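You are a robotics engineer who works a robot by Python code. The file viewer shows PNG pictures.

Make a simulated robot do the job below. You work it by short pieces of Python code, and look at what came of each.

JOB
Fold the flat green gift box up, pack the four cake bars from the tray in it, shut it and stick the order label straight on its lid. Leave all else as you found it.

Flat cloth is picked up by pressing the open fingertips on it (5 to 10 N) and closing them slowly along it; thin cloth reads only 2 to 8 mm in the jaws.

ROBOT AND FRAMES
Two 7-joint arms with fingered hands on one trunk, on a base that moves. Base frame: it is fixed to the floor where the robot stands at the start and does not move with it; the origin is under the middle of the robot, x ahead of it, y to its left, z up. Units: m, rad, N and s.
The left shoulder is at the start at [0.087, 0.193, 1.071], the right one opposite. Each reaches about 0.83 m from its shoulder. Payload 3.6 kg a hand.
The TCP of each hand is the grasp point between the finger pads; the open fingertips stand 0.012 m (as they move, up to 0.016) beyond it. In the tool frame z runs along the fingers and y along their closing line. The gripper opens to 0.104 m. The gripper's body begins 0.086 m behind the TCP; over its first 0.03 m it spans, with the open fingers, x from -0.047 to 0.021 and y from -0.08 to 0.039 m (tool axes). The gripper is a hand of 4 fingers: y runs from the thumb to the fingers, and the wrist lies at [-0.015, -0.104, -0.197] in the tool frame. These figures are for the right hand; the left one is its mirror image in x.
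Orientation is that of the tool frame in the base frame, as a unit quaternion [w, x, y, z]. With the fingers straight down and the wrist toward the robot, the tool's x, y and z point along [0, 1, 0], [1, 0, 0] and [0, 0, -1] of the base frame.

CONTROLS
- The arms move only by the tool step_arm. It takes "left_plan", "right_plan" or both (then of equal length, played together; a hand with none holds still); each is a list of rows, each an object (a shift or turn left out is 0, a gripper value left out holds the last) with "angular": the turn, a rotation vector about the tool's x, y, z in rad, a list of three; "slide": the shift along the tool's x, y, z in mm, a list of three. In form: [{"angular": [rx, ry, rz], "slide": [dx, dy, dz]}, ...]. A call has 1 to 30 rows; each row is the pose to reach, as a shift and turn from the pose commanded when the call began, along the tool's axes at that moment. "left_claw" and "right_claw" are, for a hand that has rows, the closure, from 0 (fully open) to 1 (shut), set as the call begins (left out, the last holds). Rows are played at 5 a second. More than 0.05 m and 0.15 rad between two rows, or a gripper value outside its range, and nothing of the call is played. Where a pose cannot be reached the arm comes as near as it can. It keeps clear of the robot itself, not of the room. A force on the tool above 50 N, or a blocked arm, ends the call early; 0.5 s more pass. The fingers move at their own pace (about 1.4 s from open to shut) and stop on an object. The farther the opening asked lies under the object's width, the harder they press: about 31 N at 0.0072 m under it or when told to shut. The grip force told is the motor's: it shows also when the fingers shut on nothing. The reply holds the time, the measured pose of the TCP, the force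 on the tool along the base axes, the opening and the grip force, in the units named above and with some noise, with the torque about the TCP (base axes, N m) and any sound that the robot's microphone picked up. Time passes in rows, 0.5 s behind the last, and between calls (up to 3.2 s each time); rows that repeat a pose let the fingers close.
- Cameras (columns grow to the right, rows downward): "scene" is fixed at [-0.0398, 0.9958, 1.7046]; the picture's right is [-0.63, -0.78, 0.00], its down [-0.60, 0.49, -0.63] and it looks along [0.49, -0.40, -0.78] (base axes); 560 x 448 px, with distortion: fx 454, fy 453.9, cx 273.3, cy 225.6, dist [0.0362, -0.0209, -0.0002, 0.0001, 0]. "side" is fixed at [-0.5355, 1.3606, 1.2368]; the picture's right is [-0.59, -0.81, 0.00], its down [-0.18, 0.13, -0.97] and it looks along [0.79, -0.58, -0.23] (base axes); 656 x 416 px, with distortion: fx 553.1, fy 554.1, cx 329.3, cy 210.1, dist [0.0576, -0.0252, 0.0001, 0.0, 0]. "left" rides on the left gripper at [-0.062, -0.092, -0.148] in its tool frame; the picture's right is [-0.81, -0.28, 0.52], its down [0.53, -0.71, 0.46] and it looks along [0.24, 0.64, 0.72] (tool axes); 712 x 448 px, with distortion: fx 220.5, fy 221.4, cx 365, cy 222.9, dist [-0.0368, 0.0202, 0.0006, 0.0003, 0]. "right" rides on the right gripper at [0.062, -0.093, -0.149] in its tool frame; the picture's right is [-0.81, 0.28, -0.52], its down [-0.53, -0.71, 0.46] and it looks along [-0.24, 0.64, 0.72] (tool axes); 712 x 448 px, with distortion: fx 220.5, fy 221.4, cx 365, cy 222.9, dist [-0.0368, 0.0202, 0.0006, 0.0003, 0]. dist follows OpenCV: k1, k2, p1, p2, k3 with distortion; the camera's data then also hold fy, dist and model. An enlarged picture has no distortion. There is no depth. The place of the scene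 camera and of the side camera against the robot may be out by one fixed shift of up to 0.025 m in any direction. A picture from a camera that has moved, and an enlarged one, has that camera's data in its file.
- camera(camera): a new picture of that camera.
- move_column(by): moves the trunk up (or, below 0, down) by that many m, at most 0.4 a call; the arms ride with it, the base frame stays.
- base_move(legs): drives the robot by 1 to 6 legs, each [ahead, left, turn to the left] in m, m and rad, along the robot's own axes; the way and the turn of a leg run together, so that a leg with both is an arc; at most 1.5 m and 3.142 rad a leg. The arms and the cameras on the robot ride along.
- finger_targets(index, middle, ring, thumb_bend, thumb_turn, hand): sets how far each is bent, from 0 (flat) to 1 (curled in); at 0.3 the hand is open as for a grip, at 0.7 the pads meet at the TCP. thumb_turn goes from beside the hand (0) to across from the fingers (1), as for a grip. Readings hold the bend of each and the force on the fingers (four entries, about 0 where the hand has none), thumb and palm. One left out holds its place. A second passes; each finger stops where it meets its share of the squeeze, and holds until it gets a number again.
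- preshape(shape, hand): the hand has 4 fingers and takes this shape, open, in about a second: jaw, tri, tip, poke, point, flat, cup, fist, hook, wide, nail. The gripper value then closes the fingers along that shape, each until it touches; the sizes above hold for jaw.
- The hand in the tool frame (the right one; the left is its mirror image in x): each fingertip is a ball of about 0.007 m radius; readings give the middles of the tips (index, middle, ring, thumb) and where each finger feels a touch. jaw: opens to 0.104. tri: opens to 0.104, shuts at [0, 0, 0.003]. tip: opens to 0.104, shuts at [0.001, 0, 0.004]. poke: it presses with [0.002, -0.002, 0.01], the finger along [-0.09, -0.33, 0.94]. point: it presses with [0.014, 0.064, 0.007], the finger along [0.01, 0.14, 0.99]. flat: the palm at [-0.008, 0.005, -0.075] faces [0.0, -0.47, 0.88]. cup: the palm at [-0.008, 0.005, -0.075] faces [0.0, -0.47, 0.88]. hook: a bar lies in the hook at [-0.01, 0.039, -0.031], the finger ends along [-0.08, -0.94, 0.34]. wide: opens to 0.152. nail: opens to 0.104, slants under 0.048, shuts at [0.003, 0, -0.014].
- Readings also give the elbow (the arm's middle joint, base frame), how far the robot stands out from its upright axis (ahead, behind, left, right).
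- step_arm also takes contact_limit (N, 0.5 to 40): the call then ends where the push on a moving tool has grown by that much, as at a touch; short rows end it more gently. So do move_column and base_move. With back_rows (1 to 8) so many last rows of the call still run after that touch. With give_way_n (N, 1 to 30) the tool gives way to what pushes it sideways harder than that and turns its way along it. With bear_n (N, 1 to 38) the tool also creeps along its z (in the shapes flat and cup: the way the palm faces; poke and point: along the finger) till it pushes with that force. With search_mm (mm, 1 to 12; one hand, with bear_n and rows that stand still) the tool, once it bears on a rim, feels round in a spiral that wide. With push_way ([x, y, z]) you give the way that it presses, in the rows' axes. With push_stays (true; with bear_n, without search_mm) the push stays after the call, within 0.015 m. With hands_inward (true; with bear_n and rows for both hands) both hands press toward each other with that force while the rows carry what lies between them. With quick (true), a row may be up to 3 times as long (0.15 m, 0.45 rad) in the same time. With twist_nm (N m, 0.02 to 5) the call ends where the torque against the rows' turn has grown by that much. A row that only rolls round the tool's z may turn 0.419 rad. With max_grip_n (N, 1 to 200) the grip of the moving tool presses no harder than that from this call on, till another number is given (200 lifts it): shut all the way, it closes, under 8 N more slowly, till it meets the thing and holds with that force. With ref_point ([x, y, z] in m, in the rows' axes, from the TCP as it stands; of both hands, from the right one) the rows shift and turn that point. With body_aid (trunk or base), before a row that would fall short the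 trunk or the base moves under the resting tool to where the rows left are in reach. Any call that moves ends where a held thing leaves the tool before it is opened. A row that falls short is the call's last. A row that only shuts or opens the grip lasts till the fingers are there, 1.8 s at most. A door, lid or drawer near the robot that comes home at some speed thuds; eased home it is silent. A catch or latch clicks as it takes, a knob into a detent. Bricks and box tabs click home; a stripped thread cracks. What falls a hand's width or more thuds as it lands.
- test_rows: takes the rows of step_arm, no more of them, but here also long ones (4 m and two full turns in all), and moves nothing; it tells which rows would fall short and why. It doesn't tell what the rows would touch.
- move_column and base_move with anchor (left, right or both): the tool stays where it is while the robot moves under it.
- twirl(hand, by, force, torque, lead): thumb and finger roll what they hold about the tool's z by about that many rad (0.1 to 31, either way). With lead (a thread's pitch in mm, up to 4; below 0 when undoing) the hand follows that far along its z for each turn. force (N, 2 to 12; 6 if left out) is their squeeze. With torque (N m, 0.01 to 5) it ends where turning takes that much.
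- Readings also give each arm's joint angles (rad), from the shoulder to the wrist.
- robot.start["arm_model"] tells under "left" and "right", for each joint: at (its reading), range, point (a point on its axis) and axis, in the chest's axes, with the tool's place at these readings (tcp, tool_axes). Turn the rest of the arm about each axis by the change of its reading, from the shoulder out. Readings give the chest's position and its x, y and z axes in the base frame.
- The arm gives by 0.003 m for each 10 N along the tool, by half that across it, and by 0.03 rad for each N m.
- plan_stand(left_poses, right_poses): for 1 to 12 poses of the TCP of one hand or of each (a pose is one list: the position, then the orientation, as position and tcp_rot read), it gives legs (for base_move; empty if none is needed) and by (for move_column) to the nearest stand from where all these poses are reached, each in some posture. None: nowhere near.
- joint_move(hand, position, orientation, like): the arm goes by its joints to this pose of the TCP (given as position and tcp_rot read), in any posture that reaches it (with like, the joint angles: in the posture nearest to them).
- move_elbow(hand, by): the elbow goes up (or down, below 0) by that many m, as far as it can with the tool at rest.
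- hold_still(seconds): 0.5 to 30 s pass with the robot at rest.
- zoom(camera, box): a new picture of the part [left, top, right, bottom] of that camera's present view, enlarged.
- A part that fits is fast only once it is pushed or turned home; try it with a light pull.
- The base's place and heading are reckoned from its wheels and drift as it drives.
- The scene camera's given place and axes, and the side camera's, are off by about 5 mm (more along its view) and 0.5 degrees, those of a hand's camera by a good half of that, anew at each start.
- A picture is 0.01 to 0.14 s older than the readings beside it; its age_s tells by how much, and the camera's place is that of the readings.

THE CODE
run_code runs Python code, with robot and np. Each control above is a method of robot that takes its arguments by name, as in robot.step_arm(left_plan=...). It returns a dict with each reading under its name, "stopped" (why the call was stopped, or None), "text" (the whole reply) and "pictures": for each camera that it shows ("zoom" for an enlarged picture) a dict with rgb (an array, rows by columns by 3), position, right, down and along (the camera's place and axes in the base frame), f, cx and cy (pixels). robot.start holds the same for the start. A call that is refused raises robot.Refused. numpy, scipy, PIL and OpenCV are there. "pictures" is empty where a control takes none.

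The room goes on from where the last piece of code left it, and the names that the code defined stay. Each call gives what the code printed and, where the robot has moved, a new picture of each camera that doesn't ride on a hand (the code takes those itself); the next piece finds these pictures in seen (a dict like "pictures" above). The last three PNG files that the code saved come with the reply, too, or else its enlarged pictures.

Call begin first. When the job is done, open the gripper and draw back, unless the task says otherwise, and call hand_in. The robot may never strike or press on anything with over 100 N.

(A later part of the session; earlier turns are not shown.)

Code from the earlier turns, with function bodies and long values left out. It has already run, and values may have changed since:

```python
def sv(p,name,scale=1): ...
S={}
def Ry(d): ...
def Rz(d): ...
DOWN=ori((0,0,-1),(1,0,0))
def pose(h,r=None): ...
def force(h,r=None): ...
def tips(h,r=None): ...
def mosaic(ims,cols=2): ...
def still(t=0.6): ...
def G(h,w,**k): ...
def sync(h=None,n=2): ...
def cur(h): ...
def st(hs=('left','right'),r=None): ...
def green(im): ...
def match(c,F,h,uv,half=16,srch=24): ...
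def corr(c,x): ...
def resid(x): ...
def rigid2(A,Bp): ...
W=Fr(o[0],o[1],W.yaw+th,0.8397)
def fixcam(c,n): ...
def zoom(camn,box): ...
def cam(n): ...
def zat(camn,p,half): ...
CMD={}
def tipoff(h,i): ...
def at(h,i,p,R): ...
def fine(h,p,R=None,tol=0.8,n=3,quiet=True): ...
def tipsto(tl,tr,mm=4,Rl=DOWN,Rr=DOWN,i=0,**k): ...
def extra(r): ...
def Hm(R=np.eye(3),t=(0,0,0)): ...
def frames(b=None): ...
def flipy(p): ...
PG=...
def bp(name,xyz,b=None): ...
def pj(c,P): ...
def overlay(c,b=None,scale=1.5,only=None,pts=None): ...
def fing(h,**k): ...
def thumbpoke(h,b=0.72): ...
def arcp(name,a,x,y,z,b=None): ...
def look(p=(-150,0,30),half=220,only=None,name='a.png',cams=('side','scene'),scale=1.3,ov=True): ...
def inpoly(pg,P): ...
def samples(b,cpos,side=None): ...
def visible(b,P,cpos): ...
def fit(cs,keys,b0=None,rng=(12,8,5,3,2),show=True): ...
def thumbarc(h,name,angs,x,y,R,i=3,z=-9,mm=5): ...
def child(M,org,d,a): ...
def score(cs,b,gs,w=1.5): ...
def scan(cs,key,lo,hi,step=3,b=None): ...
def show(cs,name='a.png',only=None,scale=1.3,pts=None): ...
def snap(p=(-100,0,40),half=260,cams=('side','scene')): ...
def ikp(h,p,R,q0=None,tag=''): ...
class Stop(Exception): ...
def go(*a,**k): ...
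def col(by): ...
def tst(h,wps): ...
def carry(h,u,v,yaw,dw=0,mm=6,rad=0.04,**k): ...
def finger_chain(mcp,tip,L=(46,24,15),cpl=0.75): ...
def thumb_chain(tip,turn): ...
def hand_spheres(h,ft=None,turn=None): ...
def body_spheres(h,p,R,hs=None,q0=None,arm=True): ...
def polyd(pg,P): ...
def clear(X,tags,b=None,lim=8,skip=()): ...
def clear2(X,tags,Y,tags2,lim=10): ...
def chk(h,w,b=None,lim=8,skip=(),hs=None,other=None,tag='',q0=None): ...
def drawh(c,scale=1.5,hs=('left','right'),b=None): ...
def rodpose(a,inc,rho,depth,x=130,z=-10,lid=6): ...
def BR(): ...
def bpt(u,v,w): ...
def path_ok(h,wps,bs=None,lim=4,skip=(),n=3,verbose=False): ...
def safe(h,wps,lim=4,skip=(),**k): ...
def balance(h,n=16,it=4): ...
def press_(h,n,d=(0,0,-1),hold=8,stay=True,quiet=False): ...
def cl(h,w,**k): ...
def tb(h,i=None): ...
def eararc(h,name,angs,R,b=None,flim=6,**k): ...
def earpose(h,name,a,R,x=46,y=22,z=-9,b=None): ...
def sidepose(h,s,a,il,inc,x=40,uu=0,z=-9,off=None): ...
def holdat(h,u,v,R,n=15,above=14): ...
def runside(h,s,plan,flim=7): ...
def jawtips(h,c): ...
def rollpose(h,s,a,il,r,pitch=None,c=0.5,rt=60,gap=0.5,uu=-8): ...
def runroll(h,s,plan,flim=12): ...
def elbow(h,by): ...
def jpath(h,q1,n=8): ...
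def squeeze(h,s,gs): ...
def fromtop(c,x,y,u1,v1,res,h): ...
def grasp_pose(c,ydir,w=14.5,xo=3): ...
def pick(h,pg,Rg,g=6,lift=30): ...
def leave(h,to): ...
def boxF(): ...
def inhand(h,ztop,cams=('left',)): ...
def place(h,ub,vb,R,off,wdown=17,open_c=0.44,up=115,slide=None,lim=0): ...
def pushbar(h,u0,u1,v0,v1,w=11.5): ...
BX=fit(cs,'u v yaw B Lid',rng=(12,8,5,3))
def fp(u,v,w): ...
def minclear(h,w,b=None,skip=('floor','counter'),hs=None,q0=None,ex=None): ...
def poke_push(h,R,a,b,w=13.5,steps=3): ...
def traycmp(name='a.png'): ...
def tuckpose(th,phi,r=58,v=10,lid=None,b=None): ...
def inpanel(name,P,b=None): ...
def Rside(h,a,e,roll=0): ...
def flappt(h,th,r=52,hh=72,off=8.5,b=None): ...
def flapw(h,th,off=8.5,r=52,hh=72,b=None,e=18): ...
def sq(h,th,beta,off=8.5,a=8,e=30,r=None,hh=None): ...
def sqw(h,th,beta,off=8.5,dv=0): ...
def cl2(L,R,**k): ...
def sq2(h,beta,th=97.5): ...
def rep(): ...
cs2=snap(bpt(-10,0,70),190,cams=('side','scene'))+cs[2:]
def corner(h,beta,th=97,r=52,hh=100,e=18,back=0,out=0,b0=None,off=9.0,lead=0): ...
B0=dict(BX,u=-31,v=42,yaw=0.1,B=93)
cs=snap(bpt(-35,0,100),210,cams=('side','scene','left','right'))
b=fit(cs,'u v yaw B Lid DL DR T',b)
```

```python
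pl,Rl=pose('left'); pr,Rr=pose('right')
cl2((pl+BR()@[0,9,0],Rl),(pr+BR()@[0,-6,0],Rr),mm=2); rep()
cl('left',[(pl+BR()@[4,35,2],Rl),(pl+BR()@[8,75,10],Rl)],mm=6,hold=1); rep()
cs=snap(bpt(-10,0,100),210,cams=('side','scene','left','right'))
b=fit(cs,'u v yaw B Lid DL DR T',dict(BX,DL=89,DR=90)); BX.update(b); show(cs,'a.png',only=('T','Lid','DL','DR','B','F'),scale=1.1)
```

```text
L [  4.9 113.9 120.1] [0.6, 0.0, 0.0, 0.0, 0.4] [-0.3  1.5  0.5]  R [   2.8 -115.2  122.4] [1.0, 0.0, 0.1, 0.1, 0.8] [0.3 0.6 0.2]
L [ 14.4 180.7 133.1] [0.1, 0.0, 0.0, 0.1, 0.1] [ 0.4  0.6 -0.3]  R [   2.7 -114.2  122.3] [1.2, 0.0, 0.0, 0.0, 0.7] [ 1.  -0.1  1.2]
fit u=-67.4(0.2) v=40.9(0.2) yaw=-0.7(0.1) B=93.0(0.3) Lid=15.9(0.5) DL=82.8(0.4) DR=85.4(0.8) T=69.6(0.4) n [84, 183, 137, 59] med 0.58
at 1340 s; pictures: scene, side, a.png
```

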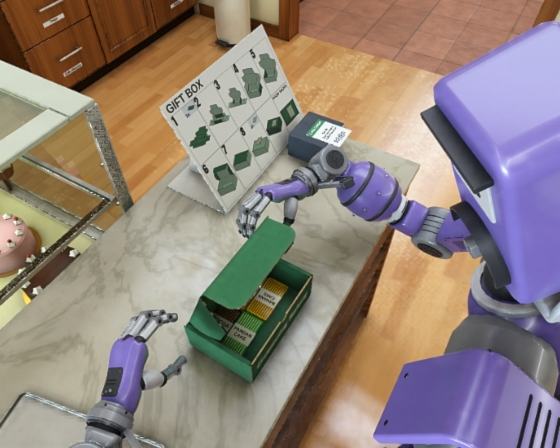

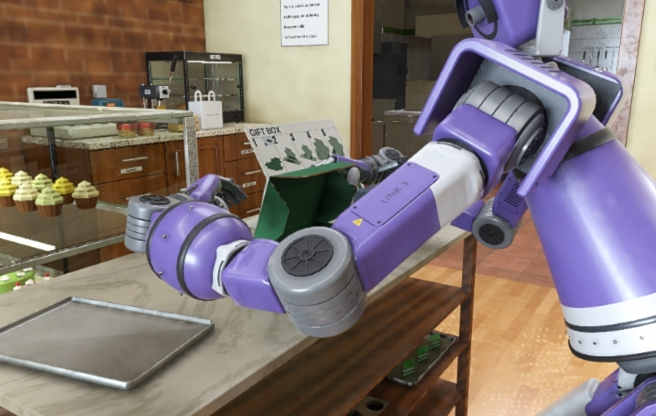

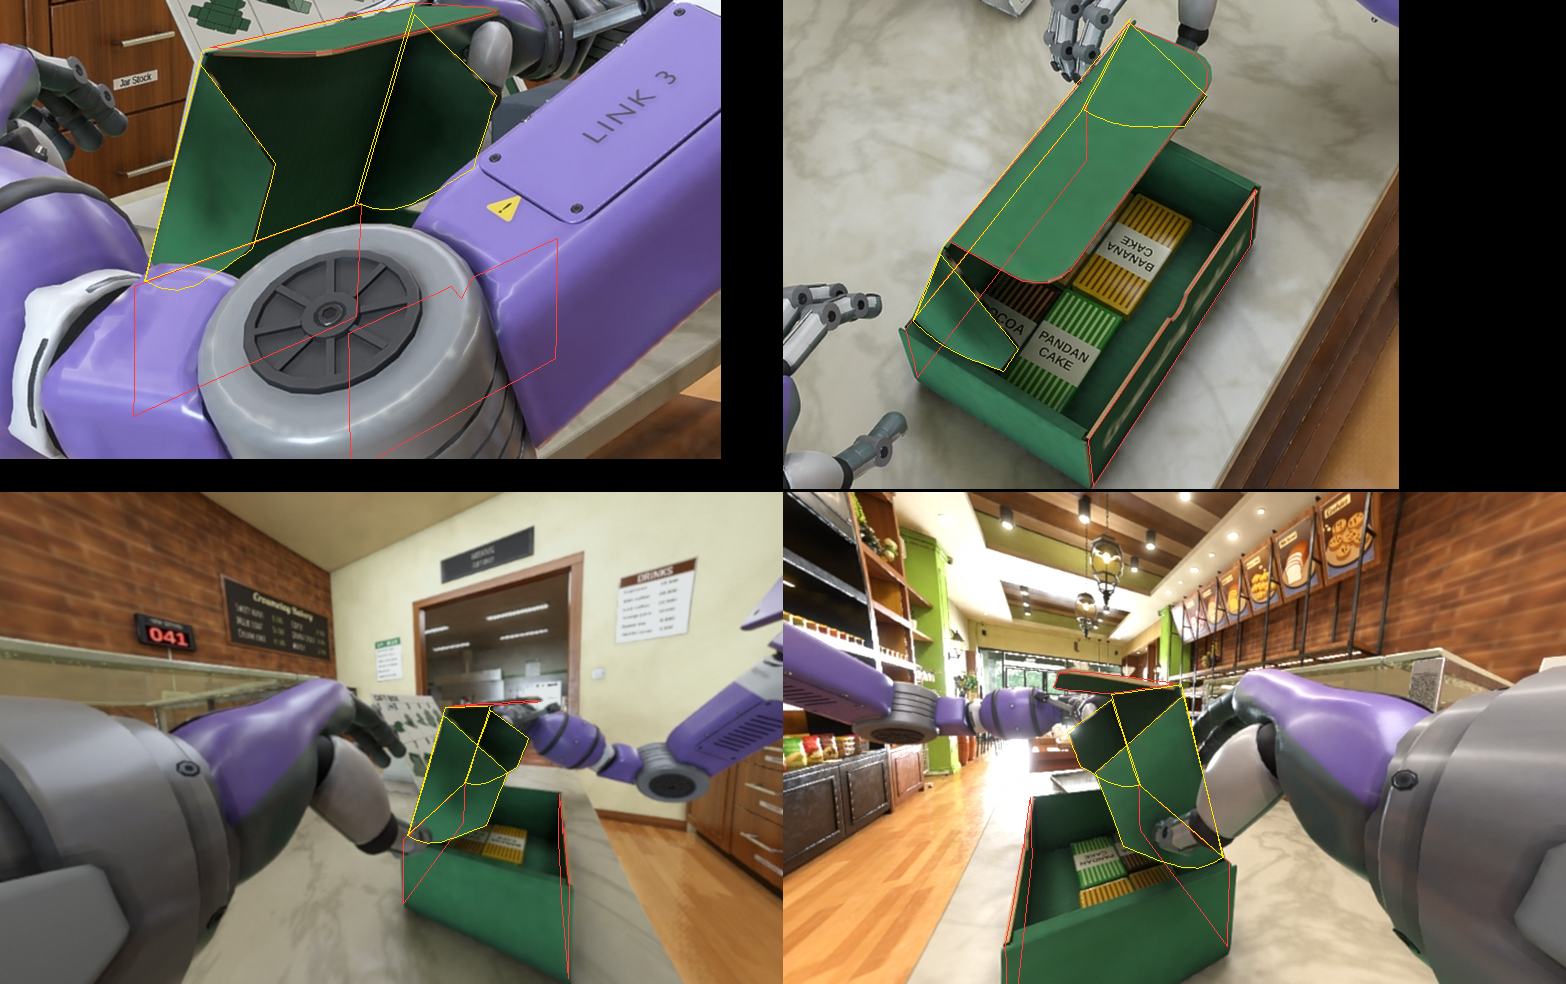

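```python
P=bp('DL',(28,-13,0)); print(P)
a=zat('left',P,55); b=zat('scene',P,55); P2=bp('DR',(28,13,0)); c=zat('right',P2,55); d=zat('left',P2,70)
sv(mosaic([a['rgb'],b['rgb'],c['rgb'],d['rgb']]),'a.png',1)
```

```text
[-26.47512804 147.36832106  84.24410175]
at 1340 s; pictures: a.png
```

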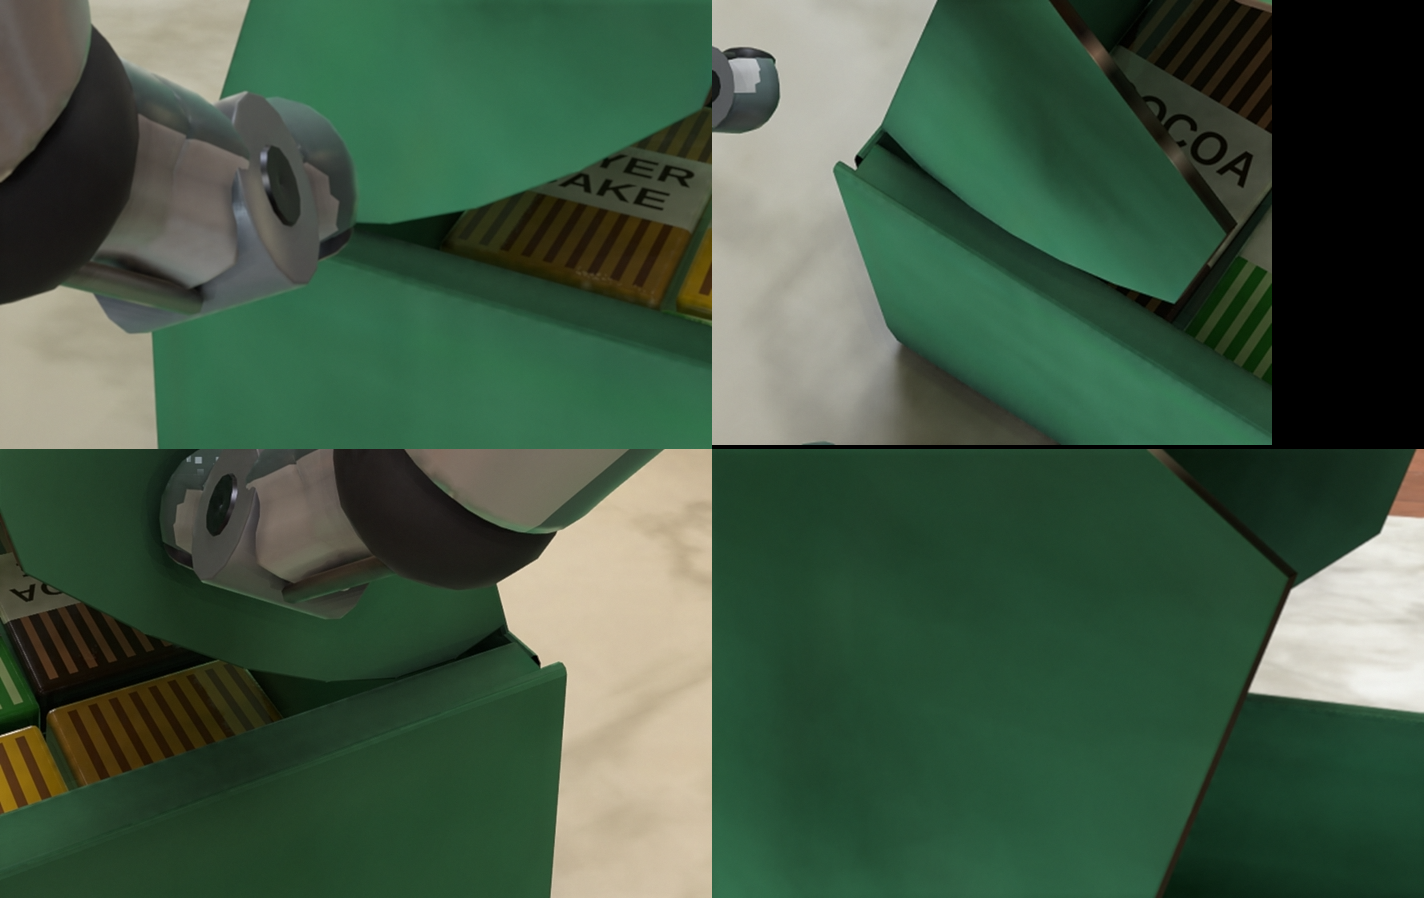

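```python
h='left'; sync(h)
G(h,(None,None),c=0.8,hold=4,quiet=True); ft=np.array(S['left_fingertips'])*1000; print(ft)
def toppress(beta,lift=0,r=10,tilt=12,b0=None,v=15):
    b=dict(b0 or BX); b['Lid']=beta+90-b['B']; R=Rz(b['yaw'])@Ry(tilt)@DOWN
    P=bp('T',(r,v,-8.5),b)+[0,0,lift]; ft=np.array(S['left_fingertips'])*1000
    return (P-R@((ft[0]+ft[1])/2),R),b
be=BX['B']+BX['Lid']-90; q=np.array([1.8,0.6,-1.0,1.9,0.8,-1.6,0.9])
for beta in (be,30,42,55):
    w,b=toppress(beta); q=chk(h,w,b=b,lim=10,q0=q,tag=str(round(beta))); print(q.round(2))
p,R=cur(h); w1=toppress(be,45)[0]
ws=[(p+[10,20,40],Rside(h,-20,50)),(np.array([-10,240,250.]),Rz(-15)@DOWN),(w1[0]+[0,90,10],w1[1]),w1]
print(path_ok(h,ws),tst(h,ws+[toppress(x)[0] for x in (be,30,42,55)]))
```

```text
[[ -6.   16.5   4.2]
 [ 11.   16.6   4.3]
 [ 26.9  18.1  -0.6]
 [  0.1 -18.3   2.9]]
19 l [-69.  53. 235.]  q6 {'Lid': (6.4, 'middle3'), 'T': (-0.1, 'middle3')}
[ 1.96  0.52 -1.03  2.01  1.23 -1.98  1.29]
30 l [-96.  54. 221.]  q6 {'Lid': (5.1, 'middle3'), 'T': (-0.1, 'middle3')}
[ 1.95  0.55 -1.05  2.13  1.26 -1.98  1.39]
42 l [-122.   54.  201.]  q6 {'Lid': (2.6, 'middle2'), 'T': (-0.1, 'middle3')}
[ 1.91  0.57 -1.07  2.24  1.26 -1.98  1.48]
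55 l [-145.   54.  174.]  q6 {'Lid': (-0.7, 'middle2'), 'T': (-1.6, 'middle3')}
[ 1.86  0.58 -1.11  2.35  1.22 -1.97  1.56]
True True
at 1344 s; pictures: scene, side
```

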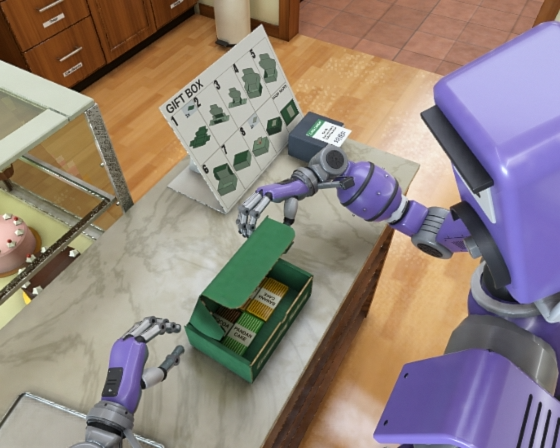

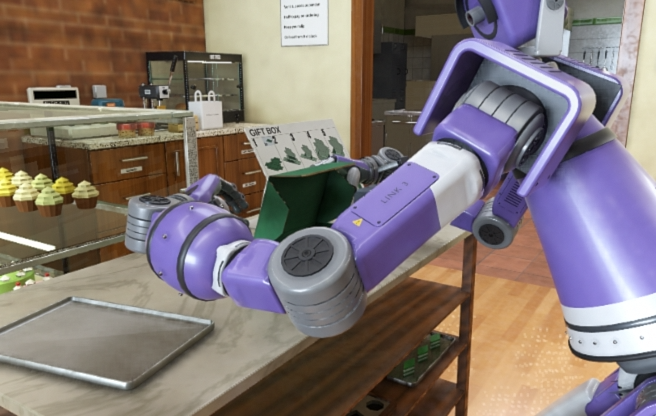

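```python
B0=dict(BX); w1=toppress(be,40,tilt=6)[0]
ws=[(p+[10,20,40],Rside(h,-20,50)),(np.array([-10,240,250.]),Rz(-15)@DOWN),(w1[0]+[0,90,10],w1[1]),w1]
safe(h,ws,mm=14,rad=0.08,quiet=True,hold=1); fine(h,*toppress(be,12,tilt=6)[0]); st(h)
r=cl(h,toppress(be,-4,tilt=6)[0],mm=2,contact_limit=1.5,hold=0); still(0.5); print(inpanel('T',tips(h)[[0,1,3]]).round(1),S['left_finger forces'],S['right_finger forces'])
for beta in (23,27,31):
    cl(h,toppress(beta,tilt=6,b0=B0)[0],mm=2.5,hold=1); print(beta,force(h).round(1),S['left_finger forces'],S['right_finger forces'])
    if force(h)[2]>9: break
cs=snap(bpt(-10,0,110),210,cams=('side','scene','left','right'))
b=scan(cs,'Lid',12,34,2); b=fit(cs,'u v yaw B Lid DL DR T',b); BX.update(b); show(cs,'a.png',only=('T','Lid','DL','DR','B','F'),scale=1.1)
```

```text
L p[-70.1  54.7 244.8] z[-0.11  0.01 -0.99] y[ 0.99 -0.01 -0.11] F[ 0.8 -1.   0.3] op 19.9 g 0.1 ff[0.1, 0.0, 0.0, 0.0, 0.1, 0.1] q[ 2.24  0.62 -1.34  2.09  1.33 -1.73  1.41]
  >> stopped in row 6 (left hand): the force on the tool changed by as much as was asked; the commanded pose now lies on the row's line, as far along as th
[[ 10.5   7.  -11.7]
 [  8.7  23.3 -11.6]
 [ 45.9  12.5 -15.8]] [0.1, 0.1, 0.1, 0.1, 0.5, 0.0] [0.0, 0.1, 0.0, 0.0, 0.5, 0.0]
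23 [0.1 1.3 4.1] [4.9, 0.1, 0.1, 0.1, 0.0, 0.0] [0.1, 0.0, 0.0, 0.0, 0.4, 0.0]
27 [1.  1.1 7.1] [6.5, 0.1, 0.0, 0.0, 0.1, 0.0] [0.0, 0.0, 0.0, 0.0, 0.0, 0.0]
31 [-0.7 -0.8  5.2] [4.7, 0.6, 0.0, 0.1, 0.0, 0.0] [0.0, 0.0, 0.1, 0.1, 0.0, 0.0]
fit u=-75.6(0.2) v=41.6(0.2) yaw=-3.6(0.1) B=92.9(0.3) Lid=18.2(0.5) DL=75.1(0.4) DR=84.5(0.5) T=97.5(0.4) n [164, 52, 91, 57] med 0.53
at 1361 s; pictures: scene, side, a.png
```

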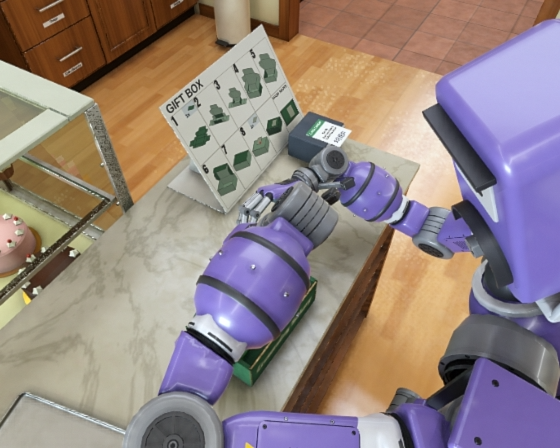

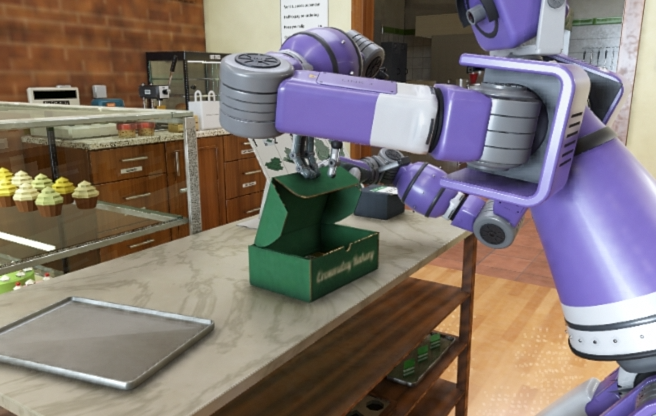

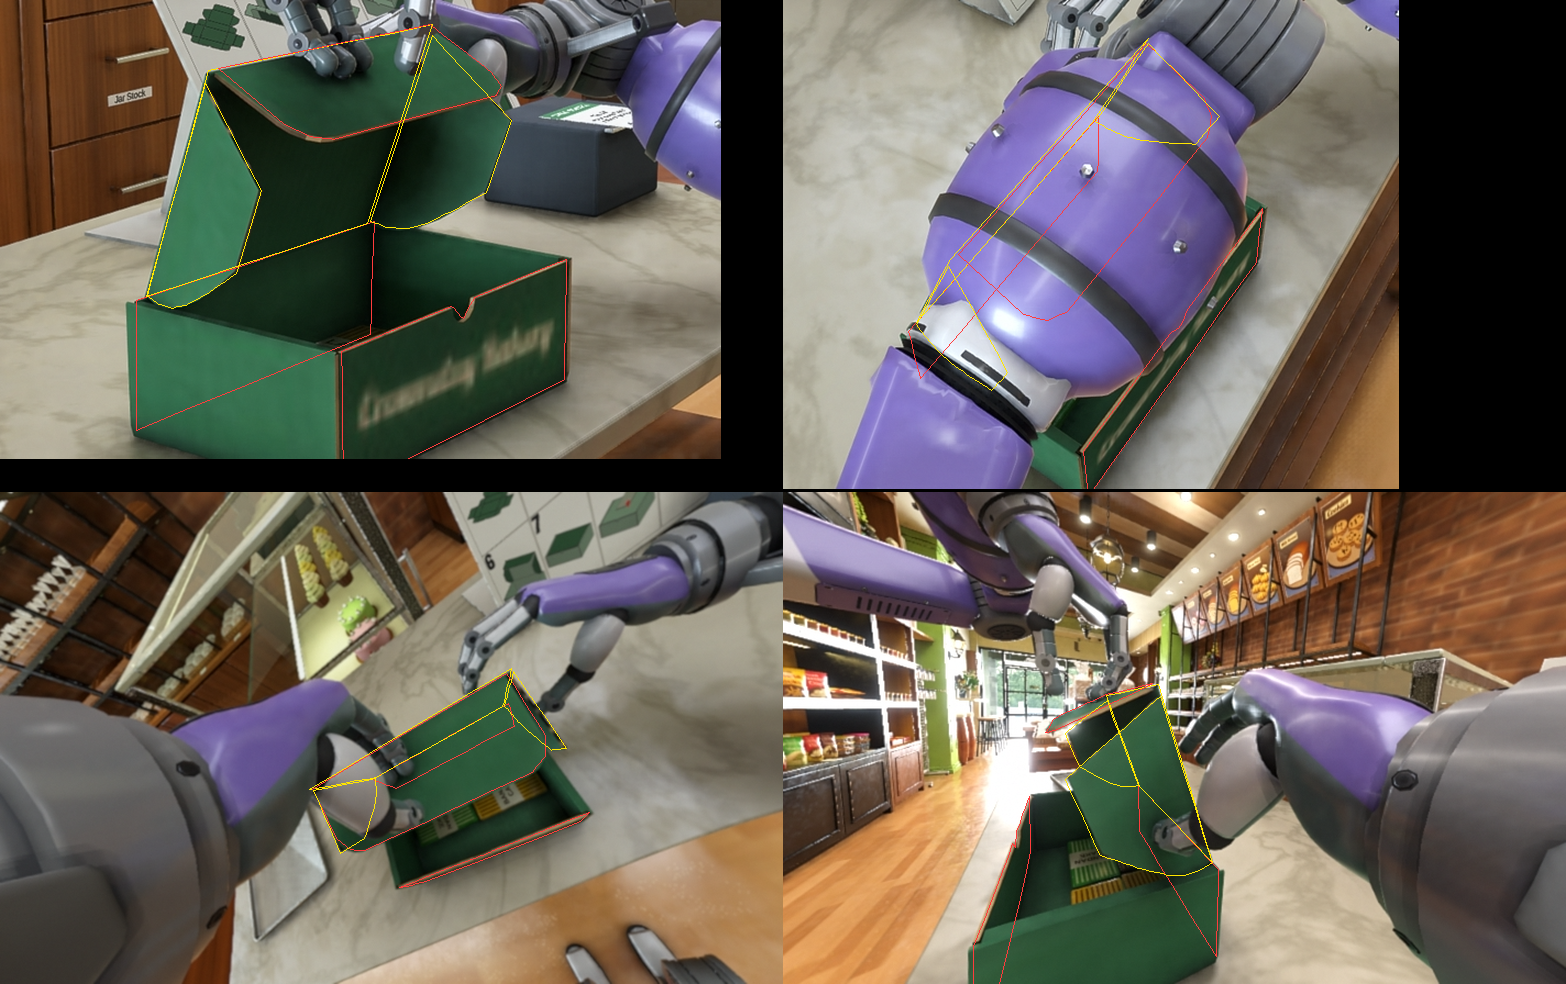

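```python
p,R=pose('left'); cl('left',[(p+[12,0,12],R),(p+[25,0,30],R),(p+[28,0,70],R)],mm=3,hold=1)
pr,Rr=pose('right'); print(S['right_finger forces'])
cl('right',[(pr+[10,-2,3],Rr),(pr+[32,-6,8],Rr),(pr+[40,-50,10],Rr),(pr+[40,-90,20],Rr)],mm=4,hold=1)
p,R=pose('left'); CMD['left']=(p,R); safe('left',[(p+[0,130,0],DOWN),(np.array([-50,290,200.]),DOWN)],mm=18,quiet=True,hold=1)
cs=snap(bpt(0,0,110),230,cams=('side','scene','left','right'))
b=dict(BX,T=70,DL=75,DR=72); b=scan(cs,'Lid',-6,20,2,b); b=fit(cs,'u v yaw B Lid DL DR T',b); BX.update(b); show(cs,'a.png',only=('T','Lid','DL','DR','B','F'),scale=1.1)
```

```text
[0.1, 0.0, 0.1, 0.0, 0.9, 0.1]
fit u=-76.5(0.1) v=44.4(0.2) yaw=-4.0(0.1) B=93.8(0.4) Lid=5.1(0.7) DL=76.1(0.4) DR=73.1(0.6) T=72.7(0.8) n [126, 183, 82, 84] med 0.57
at 1377 s; pictures: scene, side, a.png
```

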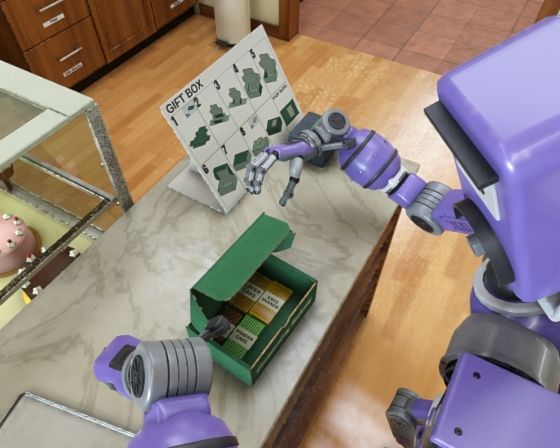

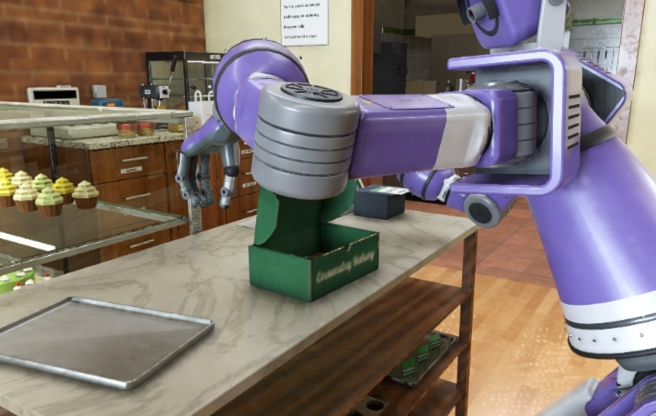

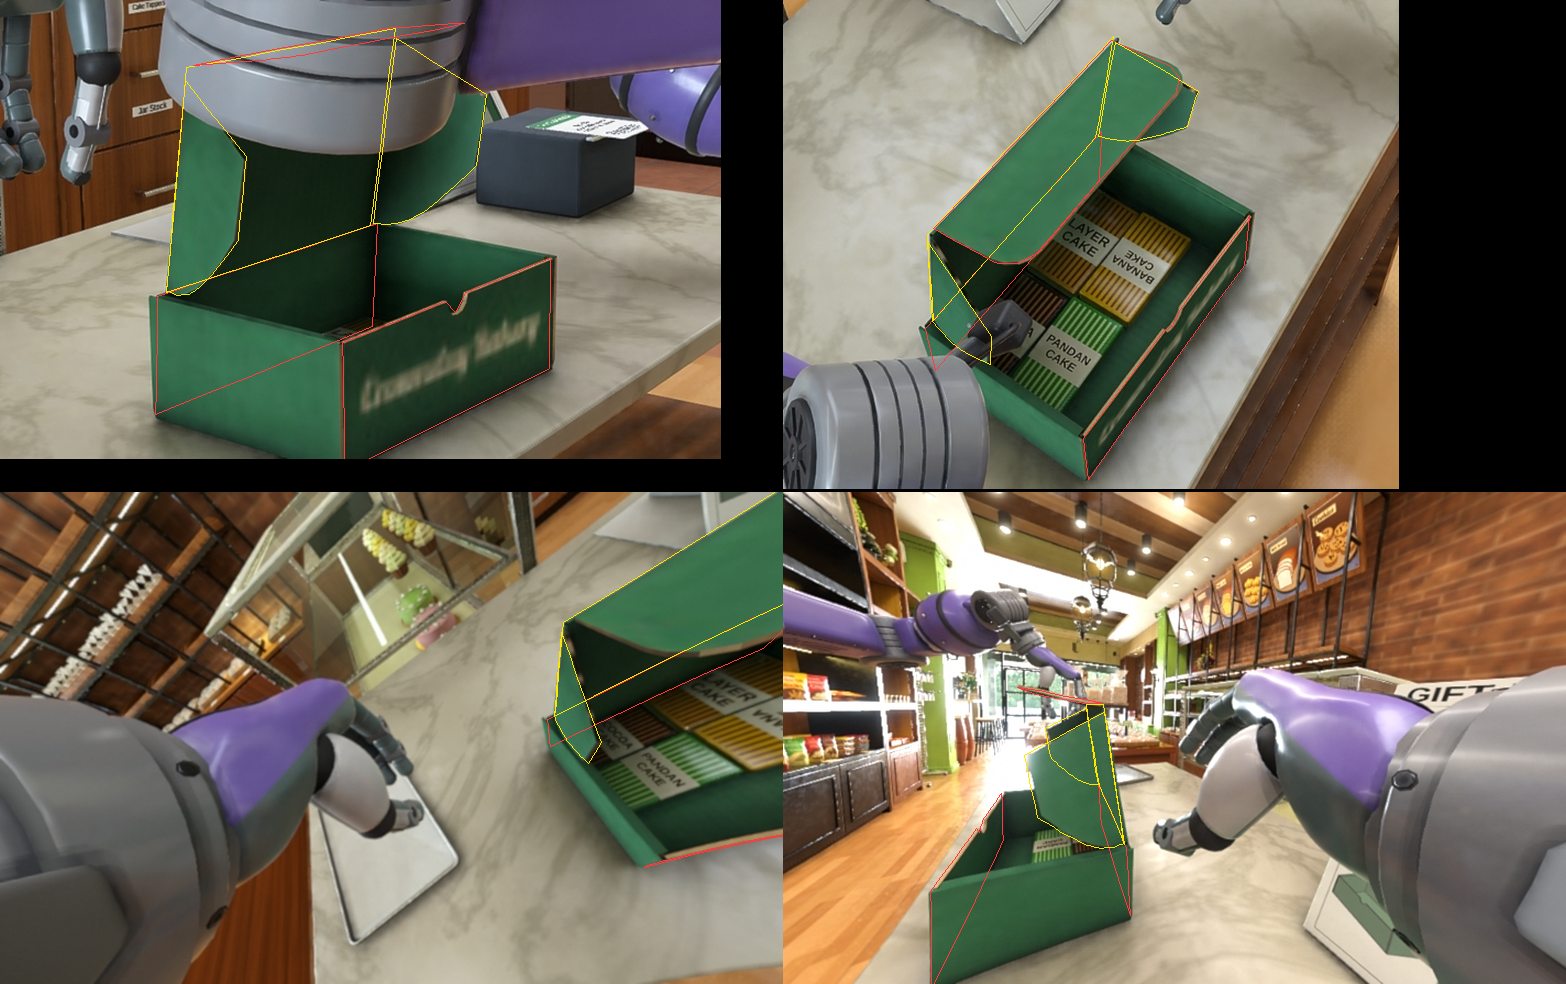

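```python
sync(); pr,Rr=cur('right'); safe('right',[(pr+[-10,-60,25],Rr)],mm=12,quiet=True,hold=1)
h='left'; G(h,(None,None),c=0.62,hold=3,quiet=True)
Rf=BR()@Ry(6)@DOWN; pf=bpt(-74,22,56); chk(h,(pf,Rf),lim=20,skip=('F',))
ws=[(np.array([-130,230,150.]),DOWN),(pf+[-4,30,70],Rf),(pf+[0,0,45],Rf)]
print(tst(h,ws+[(pf,Rf)]))
safe(h,ws,mm=14,quiet=True,hold=1); fine(h,pf+[0,0,40],Rf)
G(h,(pf,Rf),mm=8,quiet=True,hold=1); fine(h,pf,Rf)
G(h,(None,None),c=1,hold=7,max_grip_n=14); print(tb(h).tolist())
carry(h,5,25,0); 
G(h,(None,None),c=0.68,hold=5,quiet=True); p,R=pose(h); CMD[h]=(p,R)
G(h,[(p+[0,0,50],R),(p+[-5,110,80],R),(np.array([-40,270,190.]),DOWN)],mm=14,quiet=True,hold=1)
cs=snap(bpt(0,0,110),230,cams=('side','scene','left','right'))
b=scan(cs,'yaw',-10,10,1.5); b=fit(cs,'u v yaw B Lid DL DR T',b); BX.update(b); show(cs,'a.png',only=('T','Lid','DL','DR','B','F'),scale=1.1)
```

```text
l [-149.   72.   56.]  q4 {}
  test: left hand would fall short: row 1, 2, 3, 4 (row 1: joint 4 at its end (1 is at the shoulder); short by 0.01 m and 0.0 rad; another posture of the arm reaches the last pose; with body_aid the robot looks for a place from which the rows are in reach)
False
  test: left hand would fall short: row 1, 2, 3 (row 1: joint 4 at its end (1 is at the shoulder); short by 0.01 m and 0.0 rad; another posture of the arm reaches the last pose; with body_aid the robot looks for a place from which the rows are in reach)
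Traceback (most recent call last):
  File "code170", line 6, in <module>
    safe(h,ws,mm=14,quiet=True,hold=1); fine(h,pf+[0,0,40],Rf)
    ~~~~^^^^^^^^^^^^^^^^^^^^^^^^^^^^^^
  File "code52", line 19, in safe
    if not (path_ok(h,wps,lim=lim,skip=skip)&tst(h,wps)): raise Stop('path')
                                                          ^^^^^^^^^^^^^^^^^^
Stop: path
at 1382 s; pictures: scene, side
```

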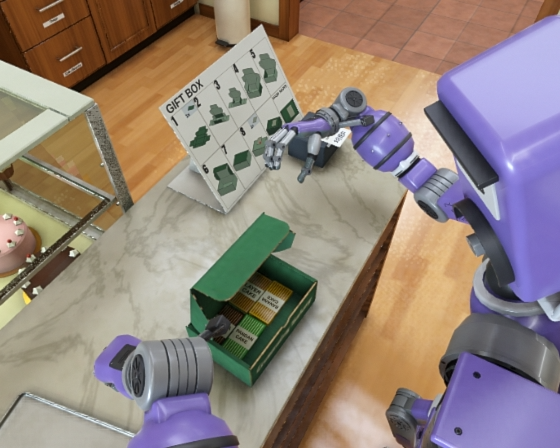

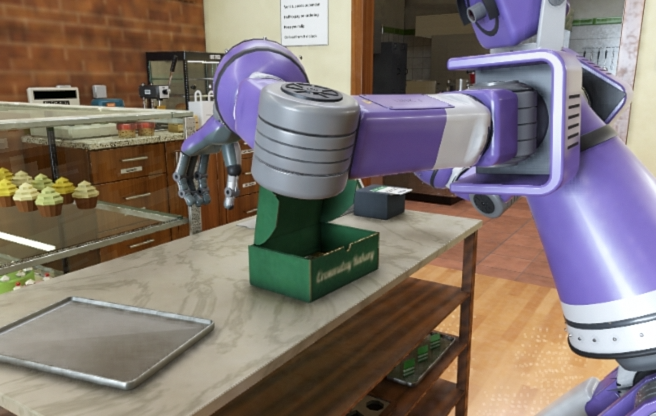

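```python
col(0.10); st()
ws=[(np.array([-90,220,190.]),DOWN),(pf+[-4,30,80],Rf),(pf+[0,0,45],Rf)]
chk(h,(pf,Rf),lim=20,skip=('F',)); print(tst(h,ws+[(pf,Rf),(pf+[80,-20,0],Rf)]),path_ok(h,ws))
```

```text
chest [-519.   -0.  444.] travel [-0.501, 0.035]
L p[-51.5 291.2 300.2] z[ 0.  0. -1.] y[1. 0. 0.] F[0.1 0.1 0.4] op 36.2 g 0.1 ff[0.0, 0.1, 0.0, 0.1, 0.1, 0.0] q[ 1.32  1.19 -0.76  2.04  1.11 -1.46  0.71]
R p[  -9.  -206.5  291.9] z[-0.09  0.82 -0.56] y[0.58 0.5  0.65] F[ 0.1  0.1 -0.1] op 56.0 g 0.0 ff[0.1, 0.0, 0.0, 0.0, 0.0, 0.0] q[ 0.96  0.48  0.09  1.2   1.83 -1.59 -0.64]
 l [-149.   72.   56.]  {}
  near: {'DL': (-6.1, 'ring1', 1), 'T': (-1.1, 'palm', 1)}
True False
at 1384 s; pictures: scene, side
```

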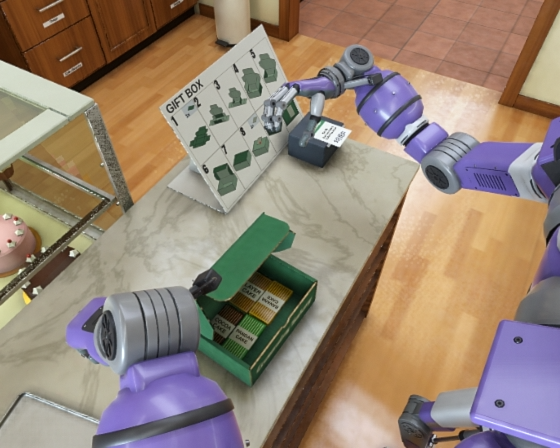

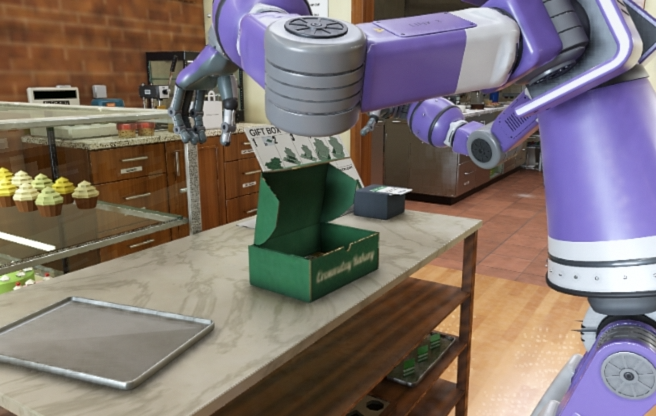

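```python
Rf=BR()@Ry(2)@DOWN
ws=[(np.array([-110,270,150.]),DOWN),(np.array([-150,200,115.]),Rf),(pf+[-6,30,55],Rf),(pf+[0,0,42],Rf)]
safe(h,ws,mm=14,quiet=True,hold=1); fine(h,pf+[0,0,40],Rf)
path_ok(h,[(pf,Rf)],lim=6)
G(h,(pf,Rf),mm=8,quiet=True,hold=1); fine(h,pf,Rf)
G(h,(None,None),c=1,hold=7,max_grip_n=14); print(tb(h).tolist())
carry(h,0,25,0); 
G(h,(None,None),c=0.68,hold=5,quiet=True); p,R=pose(h); CMD[h]=(p,R)
safe(h,[(p+[0,0,50],R),(p+[-10,130,65],R),(np.array([-50,270,170.]),DOWN)],mm=14,quiet=True,hold=1,skip=('F',))
cs=snap(bpt(0,0,110),230,cams=('side','scene','left','right'))
b=scan(cs,'yaw',-10,10,1.5); b=fit(cs,'u v yaw B Lid DL DR T',b); BX.update(b); show(cs,'a.png',only=('T','Lid','DL','DR','B','F'),scale=1.1)
```

```text
L p[-149.1   73.    55.5] z[-0.03 -0.   -1.  ] y[ 1.   -0.07 -0.03] F[0.4 0.3 0.3] op 0.1 g 14.3 ff[11.7, 1.0, 2.3, 0.0, 14.7, 0.0] q[ 0.86  0.69 -1.18  2.19  0.25 -1.51  1.21]
[[-71.9, 15.5, 51.6], [-69.3, 33.6, 52.4], [-69.9, 51.1, 55.9], [-83.2, 22.7, 53.1]]
L p[-73.7  46.   54.3] z[-0.04 -0.   -1.  ] y[ 1.   -0.   -0.04] F[-0.5  0.2  0.5] op 0.1 g 14.1 ff[9.4, 1.0, 1.6, 0.0, 12.6, 0.0] q[ 0.98  0.52 -1.15  1.91  0.3  -1.47  1.16]
fit u=-0.0(0.2) v=27.1(0.2) yaw=3.6(0.1) B=93.8(0.5) Lid=4.4(0.8) DL=74.6(0.3) DR=75.6(0.7) T=75.4(0.7) n [125, 207, 118, 114] med 0.69
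at 1409 s; pictures: scene, side, a.png
```

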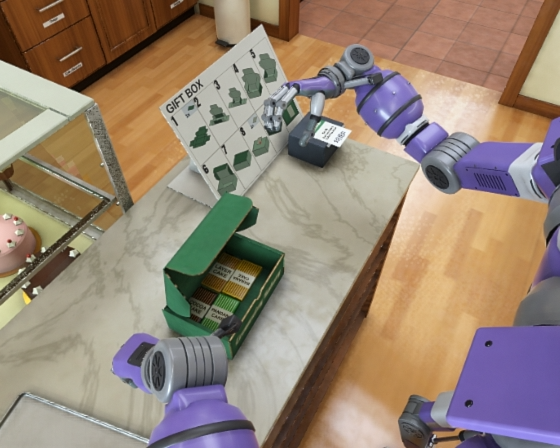

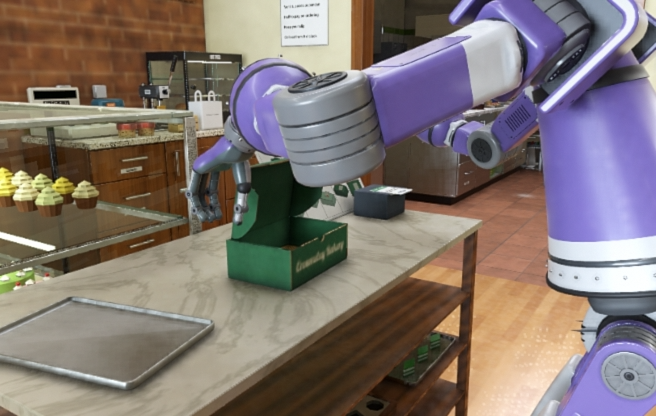

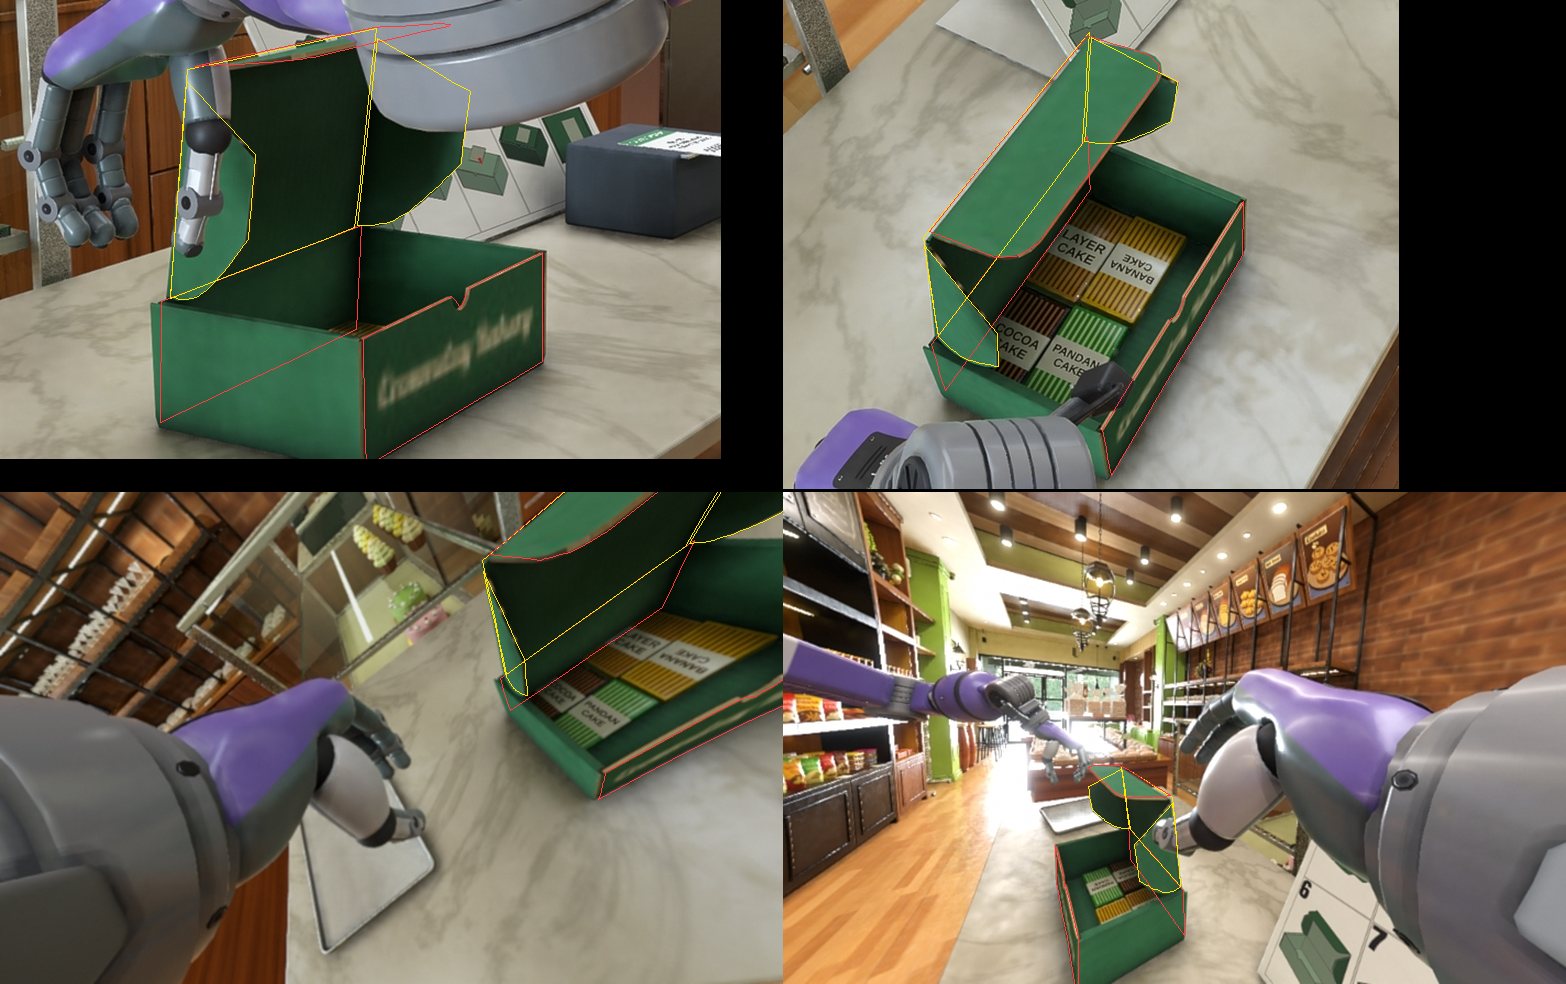

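```python
for h in ('left','right'): G(h,(None,None),c=0.38,hold=4,quiet=True)
def ridge(h,beta,th=96,lift=0,out=0,b0=None,na=44,a=23,off=9.0):
    s=1 if h=='left' else -1; b=dict(b0 or BX); b.update(Lid=beta+90-b['B'],DL=th,DR=th); k='DL' if h=='left' else 'DR'
    M=frames(b)['Lid']; up,lf,fw=M[:3,0],M[:3,1],M[:3,2]; n=up*np.cos(np.radians(na))-fw*np.sin(np.radians(na)); A=np.radians(a)
    y=n*np.cos(A)-s*lf*np.sin(A); z=-s*lf*np.cos(A)-n*np.sin(A); R=np.c_[np.cross(y,z),y,z]; ft=np.array(S[h+'_fingertips'])*1000
    p=bp('Lid',(144,s*75,0),b)+n*8.8-R@ft[1]
    for _ in range(3): p=p+s*lf*(inpanel(k,p+R@ft[3],b)[2]+off)
    return (p+n*lift+s*lf*out,R),b
be0=BX['B']+BX['Lid']-90; sync()
for h in ('left','right'):
    q=np.array([1.0,0.9,-0.4,1.7,2.4,-0.9,-0.8]) if h=='left' else None; ws=[]; ft=np.array(S[h+'_fingertips'])*1000
    for beta in (be0,22,36,52):
        w,b=ridge(h,beta); ws.append(w); q=chk(h,w,b=b,lim=8,tag=f'{beta:.0f}',q0=q); print('      ',q.round(2),inpanel('DL' if h=='left' else 'DR',w[0]+w[1]@ft[3],b).round(),inpanel('Lid',ft[:3]@w[1].T+w[0],b).round().tolist())
    w1=ridge(h,be0,lift=14,out=85)[0]; w2=ridge(h,be0,lift=12,out=30)[0]
    pre=[(w1[0]+[-30,30,10],Rside(h,-15,45))] if h=='left' else []
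    print(path_ok(h,pre+[w1,w2],lim=4),tst(h,pre+[w1,w2]+ws))
```

```text
8 l [ 20. 123. 210.]  {'Lid': (0.8, 'middle3'), 'T': (0.7, 'middle3'), 'DL': (-0.0, 'thumb3')}
       [ 1.08  0.46 -0.54  0.68  2.5  -1.45 -1.15] [  50. -107.   -9.] [[161.0, 75.0, 7.0], [150.0, 75.0, -6.0], [141.0, 78.0, -19.0]]
22 l [-10. 121. 196.]  {'Lid': (0.8, 'middle3'), 'T': (0.7, 'middle3'), 'DL': (-0.0, 'thumb3')}
       [ 0.95  0.5  -0.49  0.86  2.51 -1.45 -1.36] [  50. -107.   -9.] [[161.0, 75.0, 7.0], [150.0, 75.0, -6.0], [141.0, 78.0, -19.0]]
36 l [-35. 119. 175.]  {'Lid': (0.8, 'middle3'), 'T': (0.7, 'middle3'), 'DL': (-0.0, 'thumb3')}
       [ 0.86  0.51 -0.45  0.93  2.49 -1.49 -1.61] [  50. -107.   -9.] [[161.0, 75.0, 7.0], [150.0, 75.0, -6.0], [141.0, 78.0, -19.0]]
52 l [-57. 118. 144.]  {'Lid': (0.8, 'middle3'), 'T': (0.7, 'middle3'), 'DL': (-0.0, 'thumb3')}
       [ 0.8   0.49 -0.41  0.93  2.45 -1.58 -1.93] [  50. -107.   -9.] [[161.0, 75.0, 7.0], [150.0, 75.0, -6.0], [141.0, 78.0, -19.0]]
True True
8 r [ 31. -65. 209.] IK 0.008 q4 {'Lid': (0.8, 'middle3'), 'T': (0.7, 'middle3'), 'DR': (0.0, 'thumb3')}
       [ 1.37  0.15 -0.05  0.06  1.84 -1.72 -1.31] [ 50. 106.  -9.] [[161.0, -75.0, 7.0], [150.0, -74.0, -6.0], [140.0, -78.0, -20.0]]
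22 r [  2. -67. 195.] IK 0.004 q4 {'Lid': (0.8, 'middle3'), 'T': (0.7, 'middle3'), 'DR': (0.0, 'thumb3')}
       [ 1.33  0.15 -0.05  0.06  1.85 -1.8  -1.57] [ 50. 106.  -9.] [[161.0, -75.0, 7.0], [150.0, -74.0, -6.0], [140.0, -78.0, -20.0]]
36 r [-23. -68. 174.] IK 0.011 q4 {'Lid': (0.8, 'middle3'), 'T': (0.7, 'middle3'), 'DR': (0.0, 'thumb3')}
       [ 1.29  0.15 -0.05  0.06  1.84 -1.89 -1.85] [ 50. 106.  -9.] [[161.0, -75.0, 7.0], [150.0, -74.0, -6.0], [140.0, -78.0, -20.0]]
52 r [-45. -70. 143.] IK 0.011 q4 {'Lid': (0.8, 'middle3'), 'T': (0.7, 'middle3'), 'DR': (0.0, 'thumb3')}
       [ 1.24  0.16 -0.07  0.06  1.82 -1.96 -2.19] [ 50. 106.  -9.] [[161.0, -75.0, 7.0], [150.0, -74.0, -6.0], [140.0, -78.0, -20.0]]
  test: right hand would fall short: row 1, 2, 3 (row 1: the arm is stretched; short by 0.034 m and 0.105 rad; another posture of the arm reaches the last pose; with body_aid the robot looks for a place from which the rows are in reach)
True False
at 1413 s; pictures: scene, side
```

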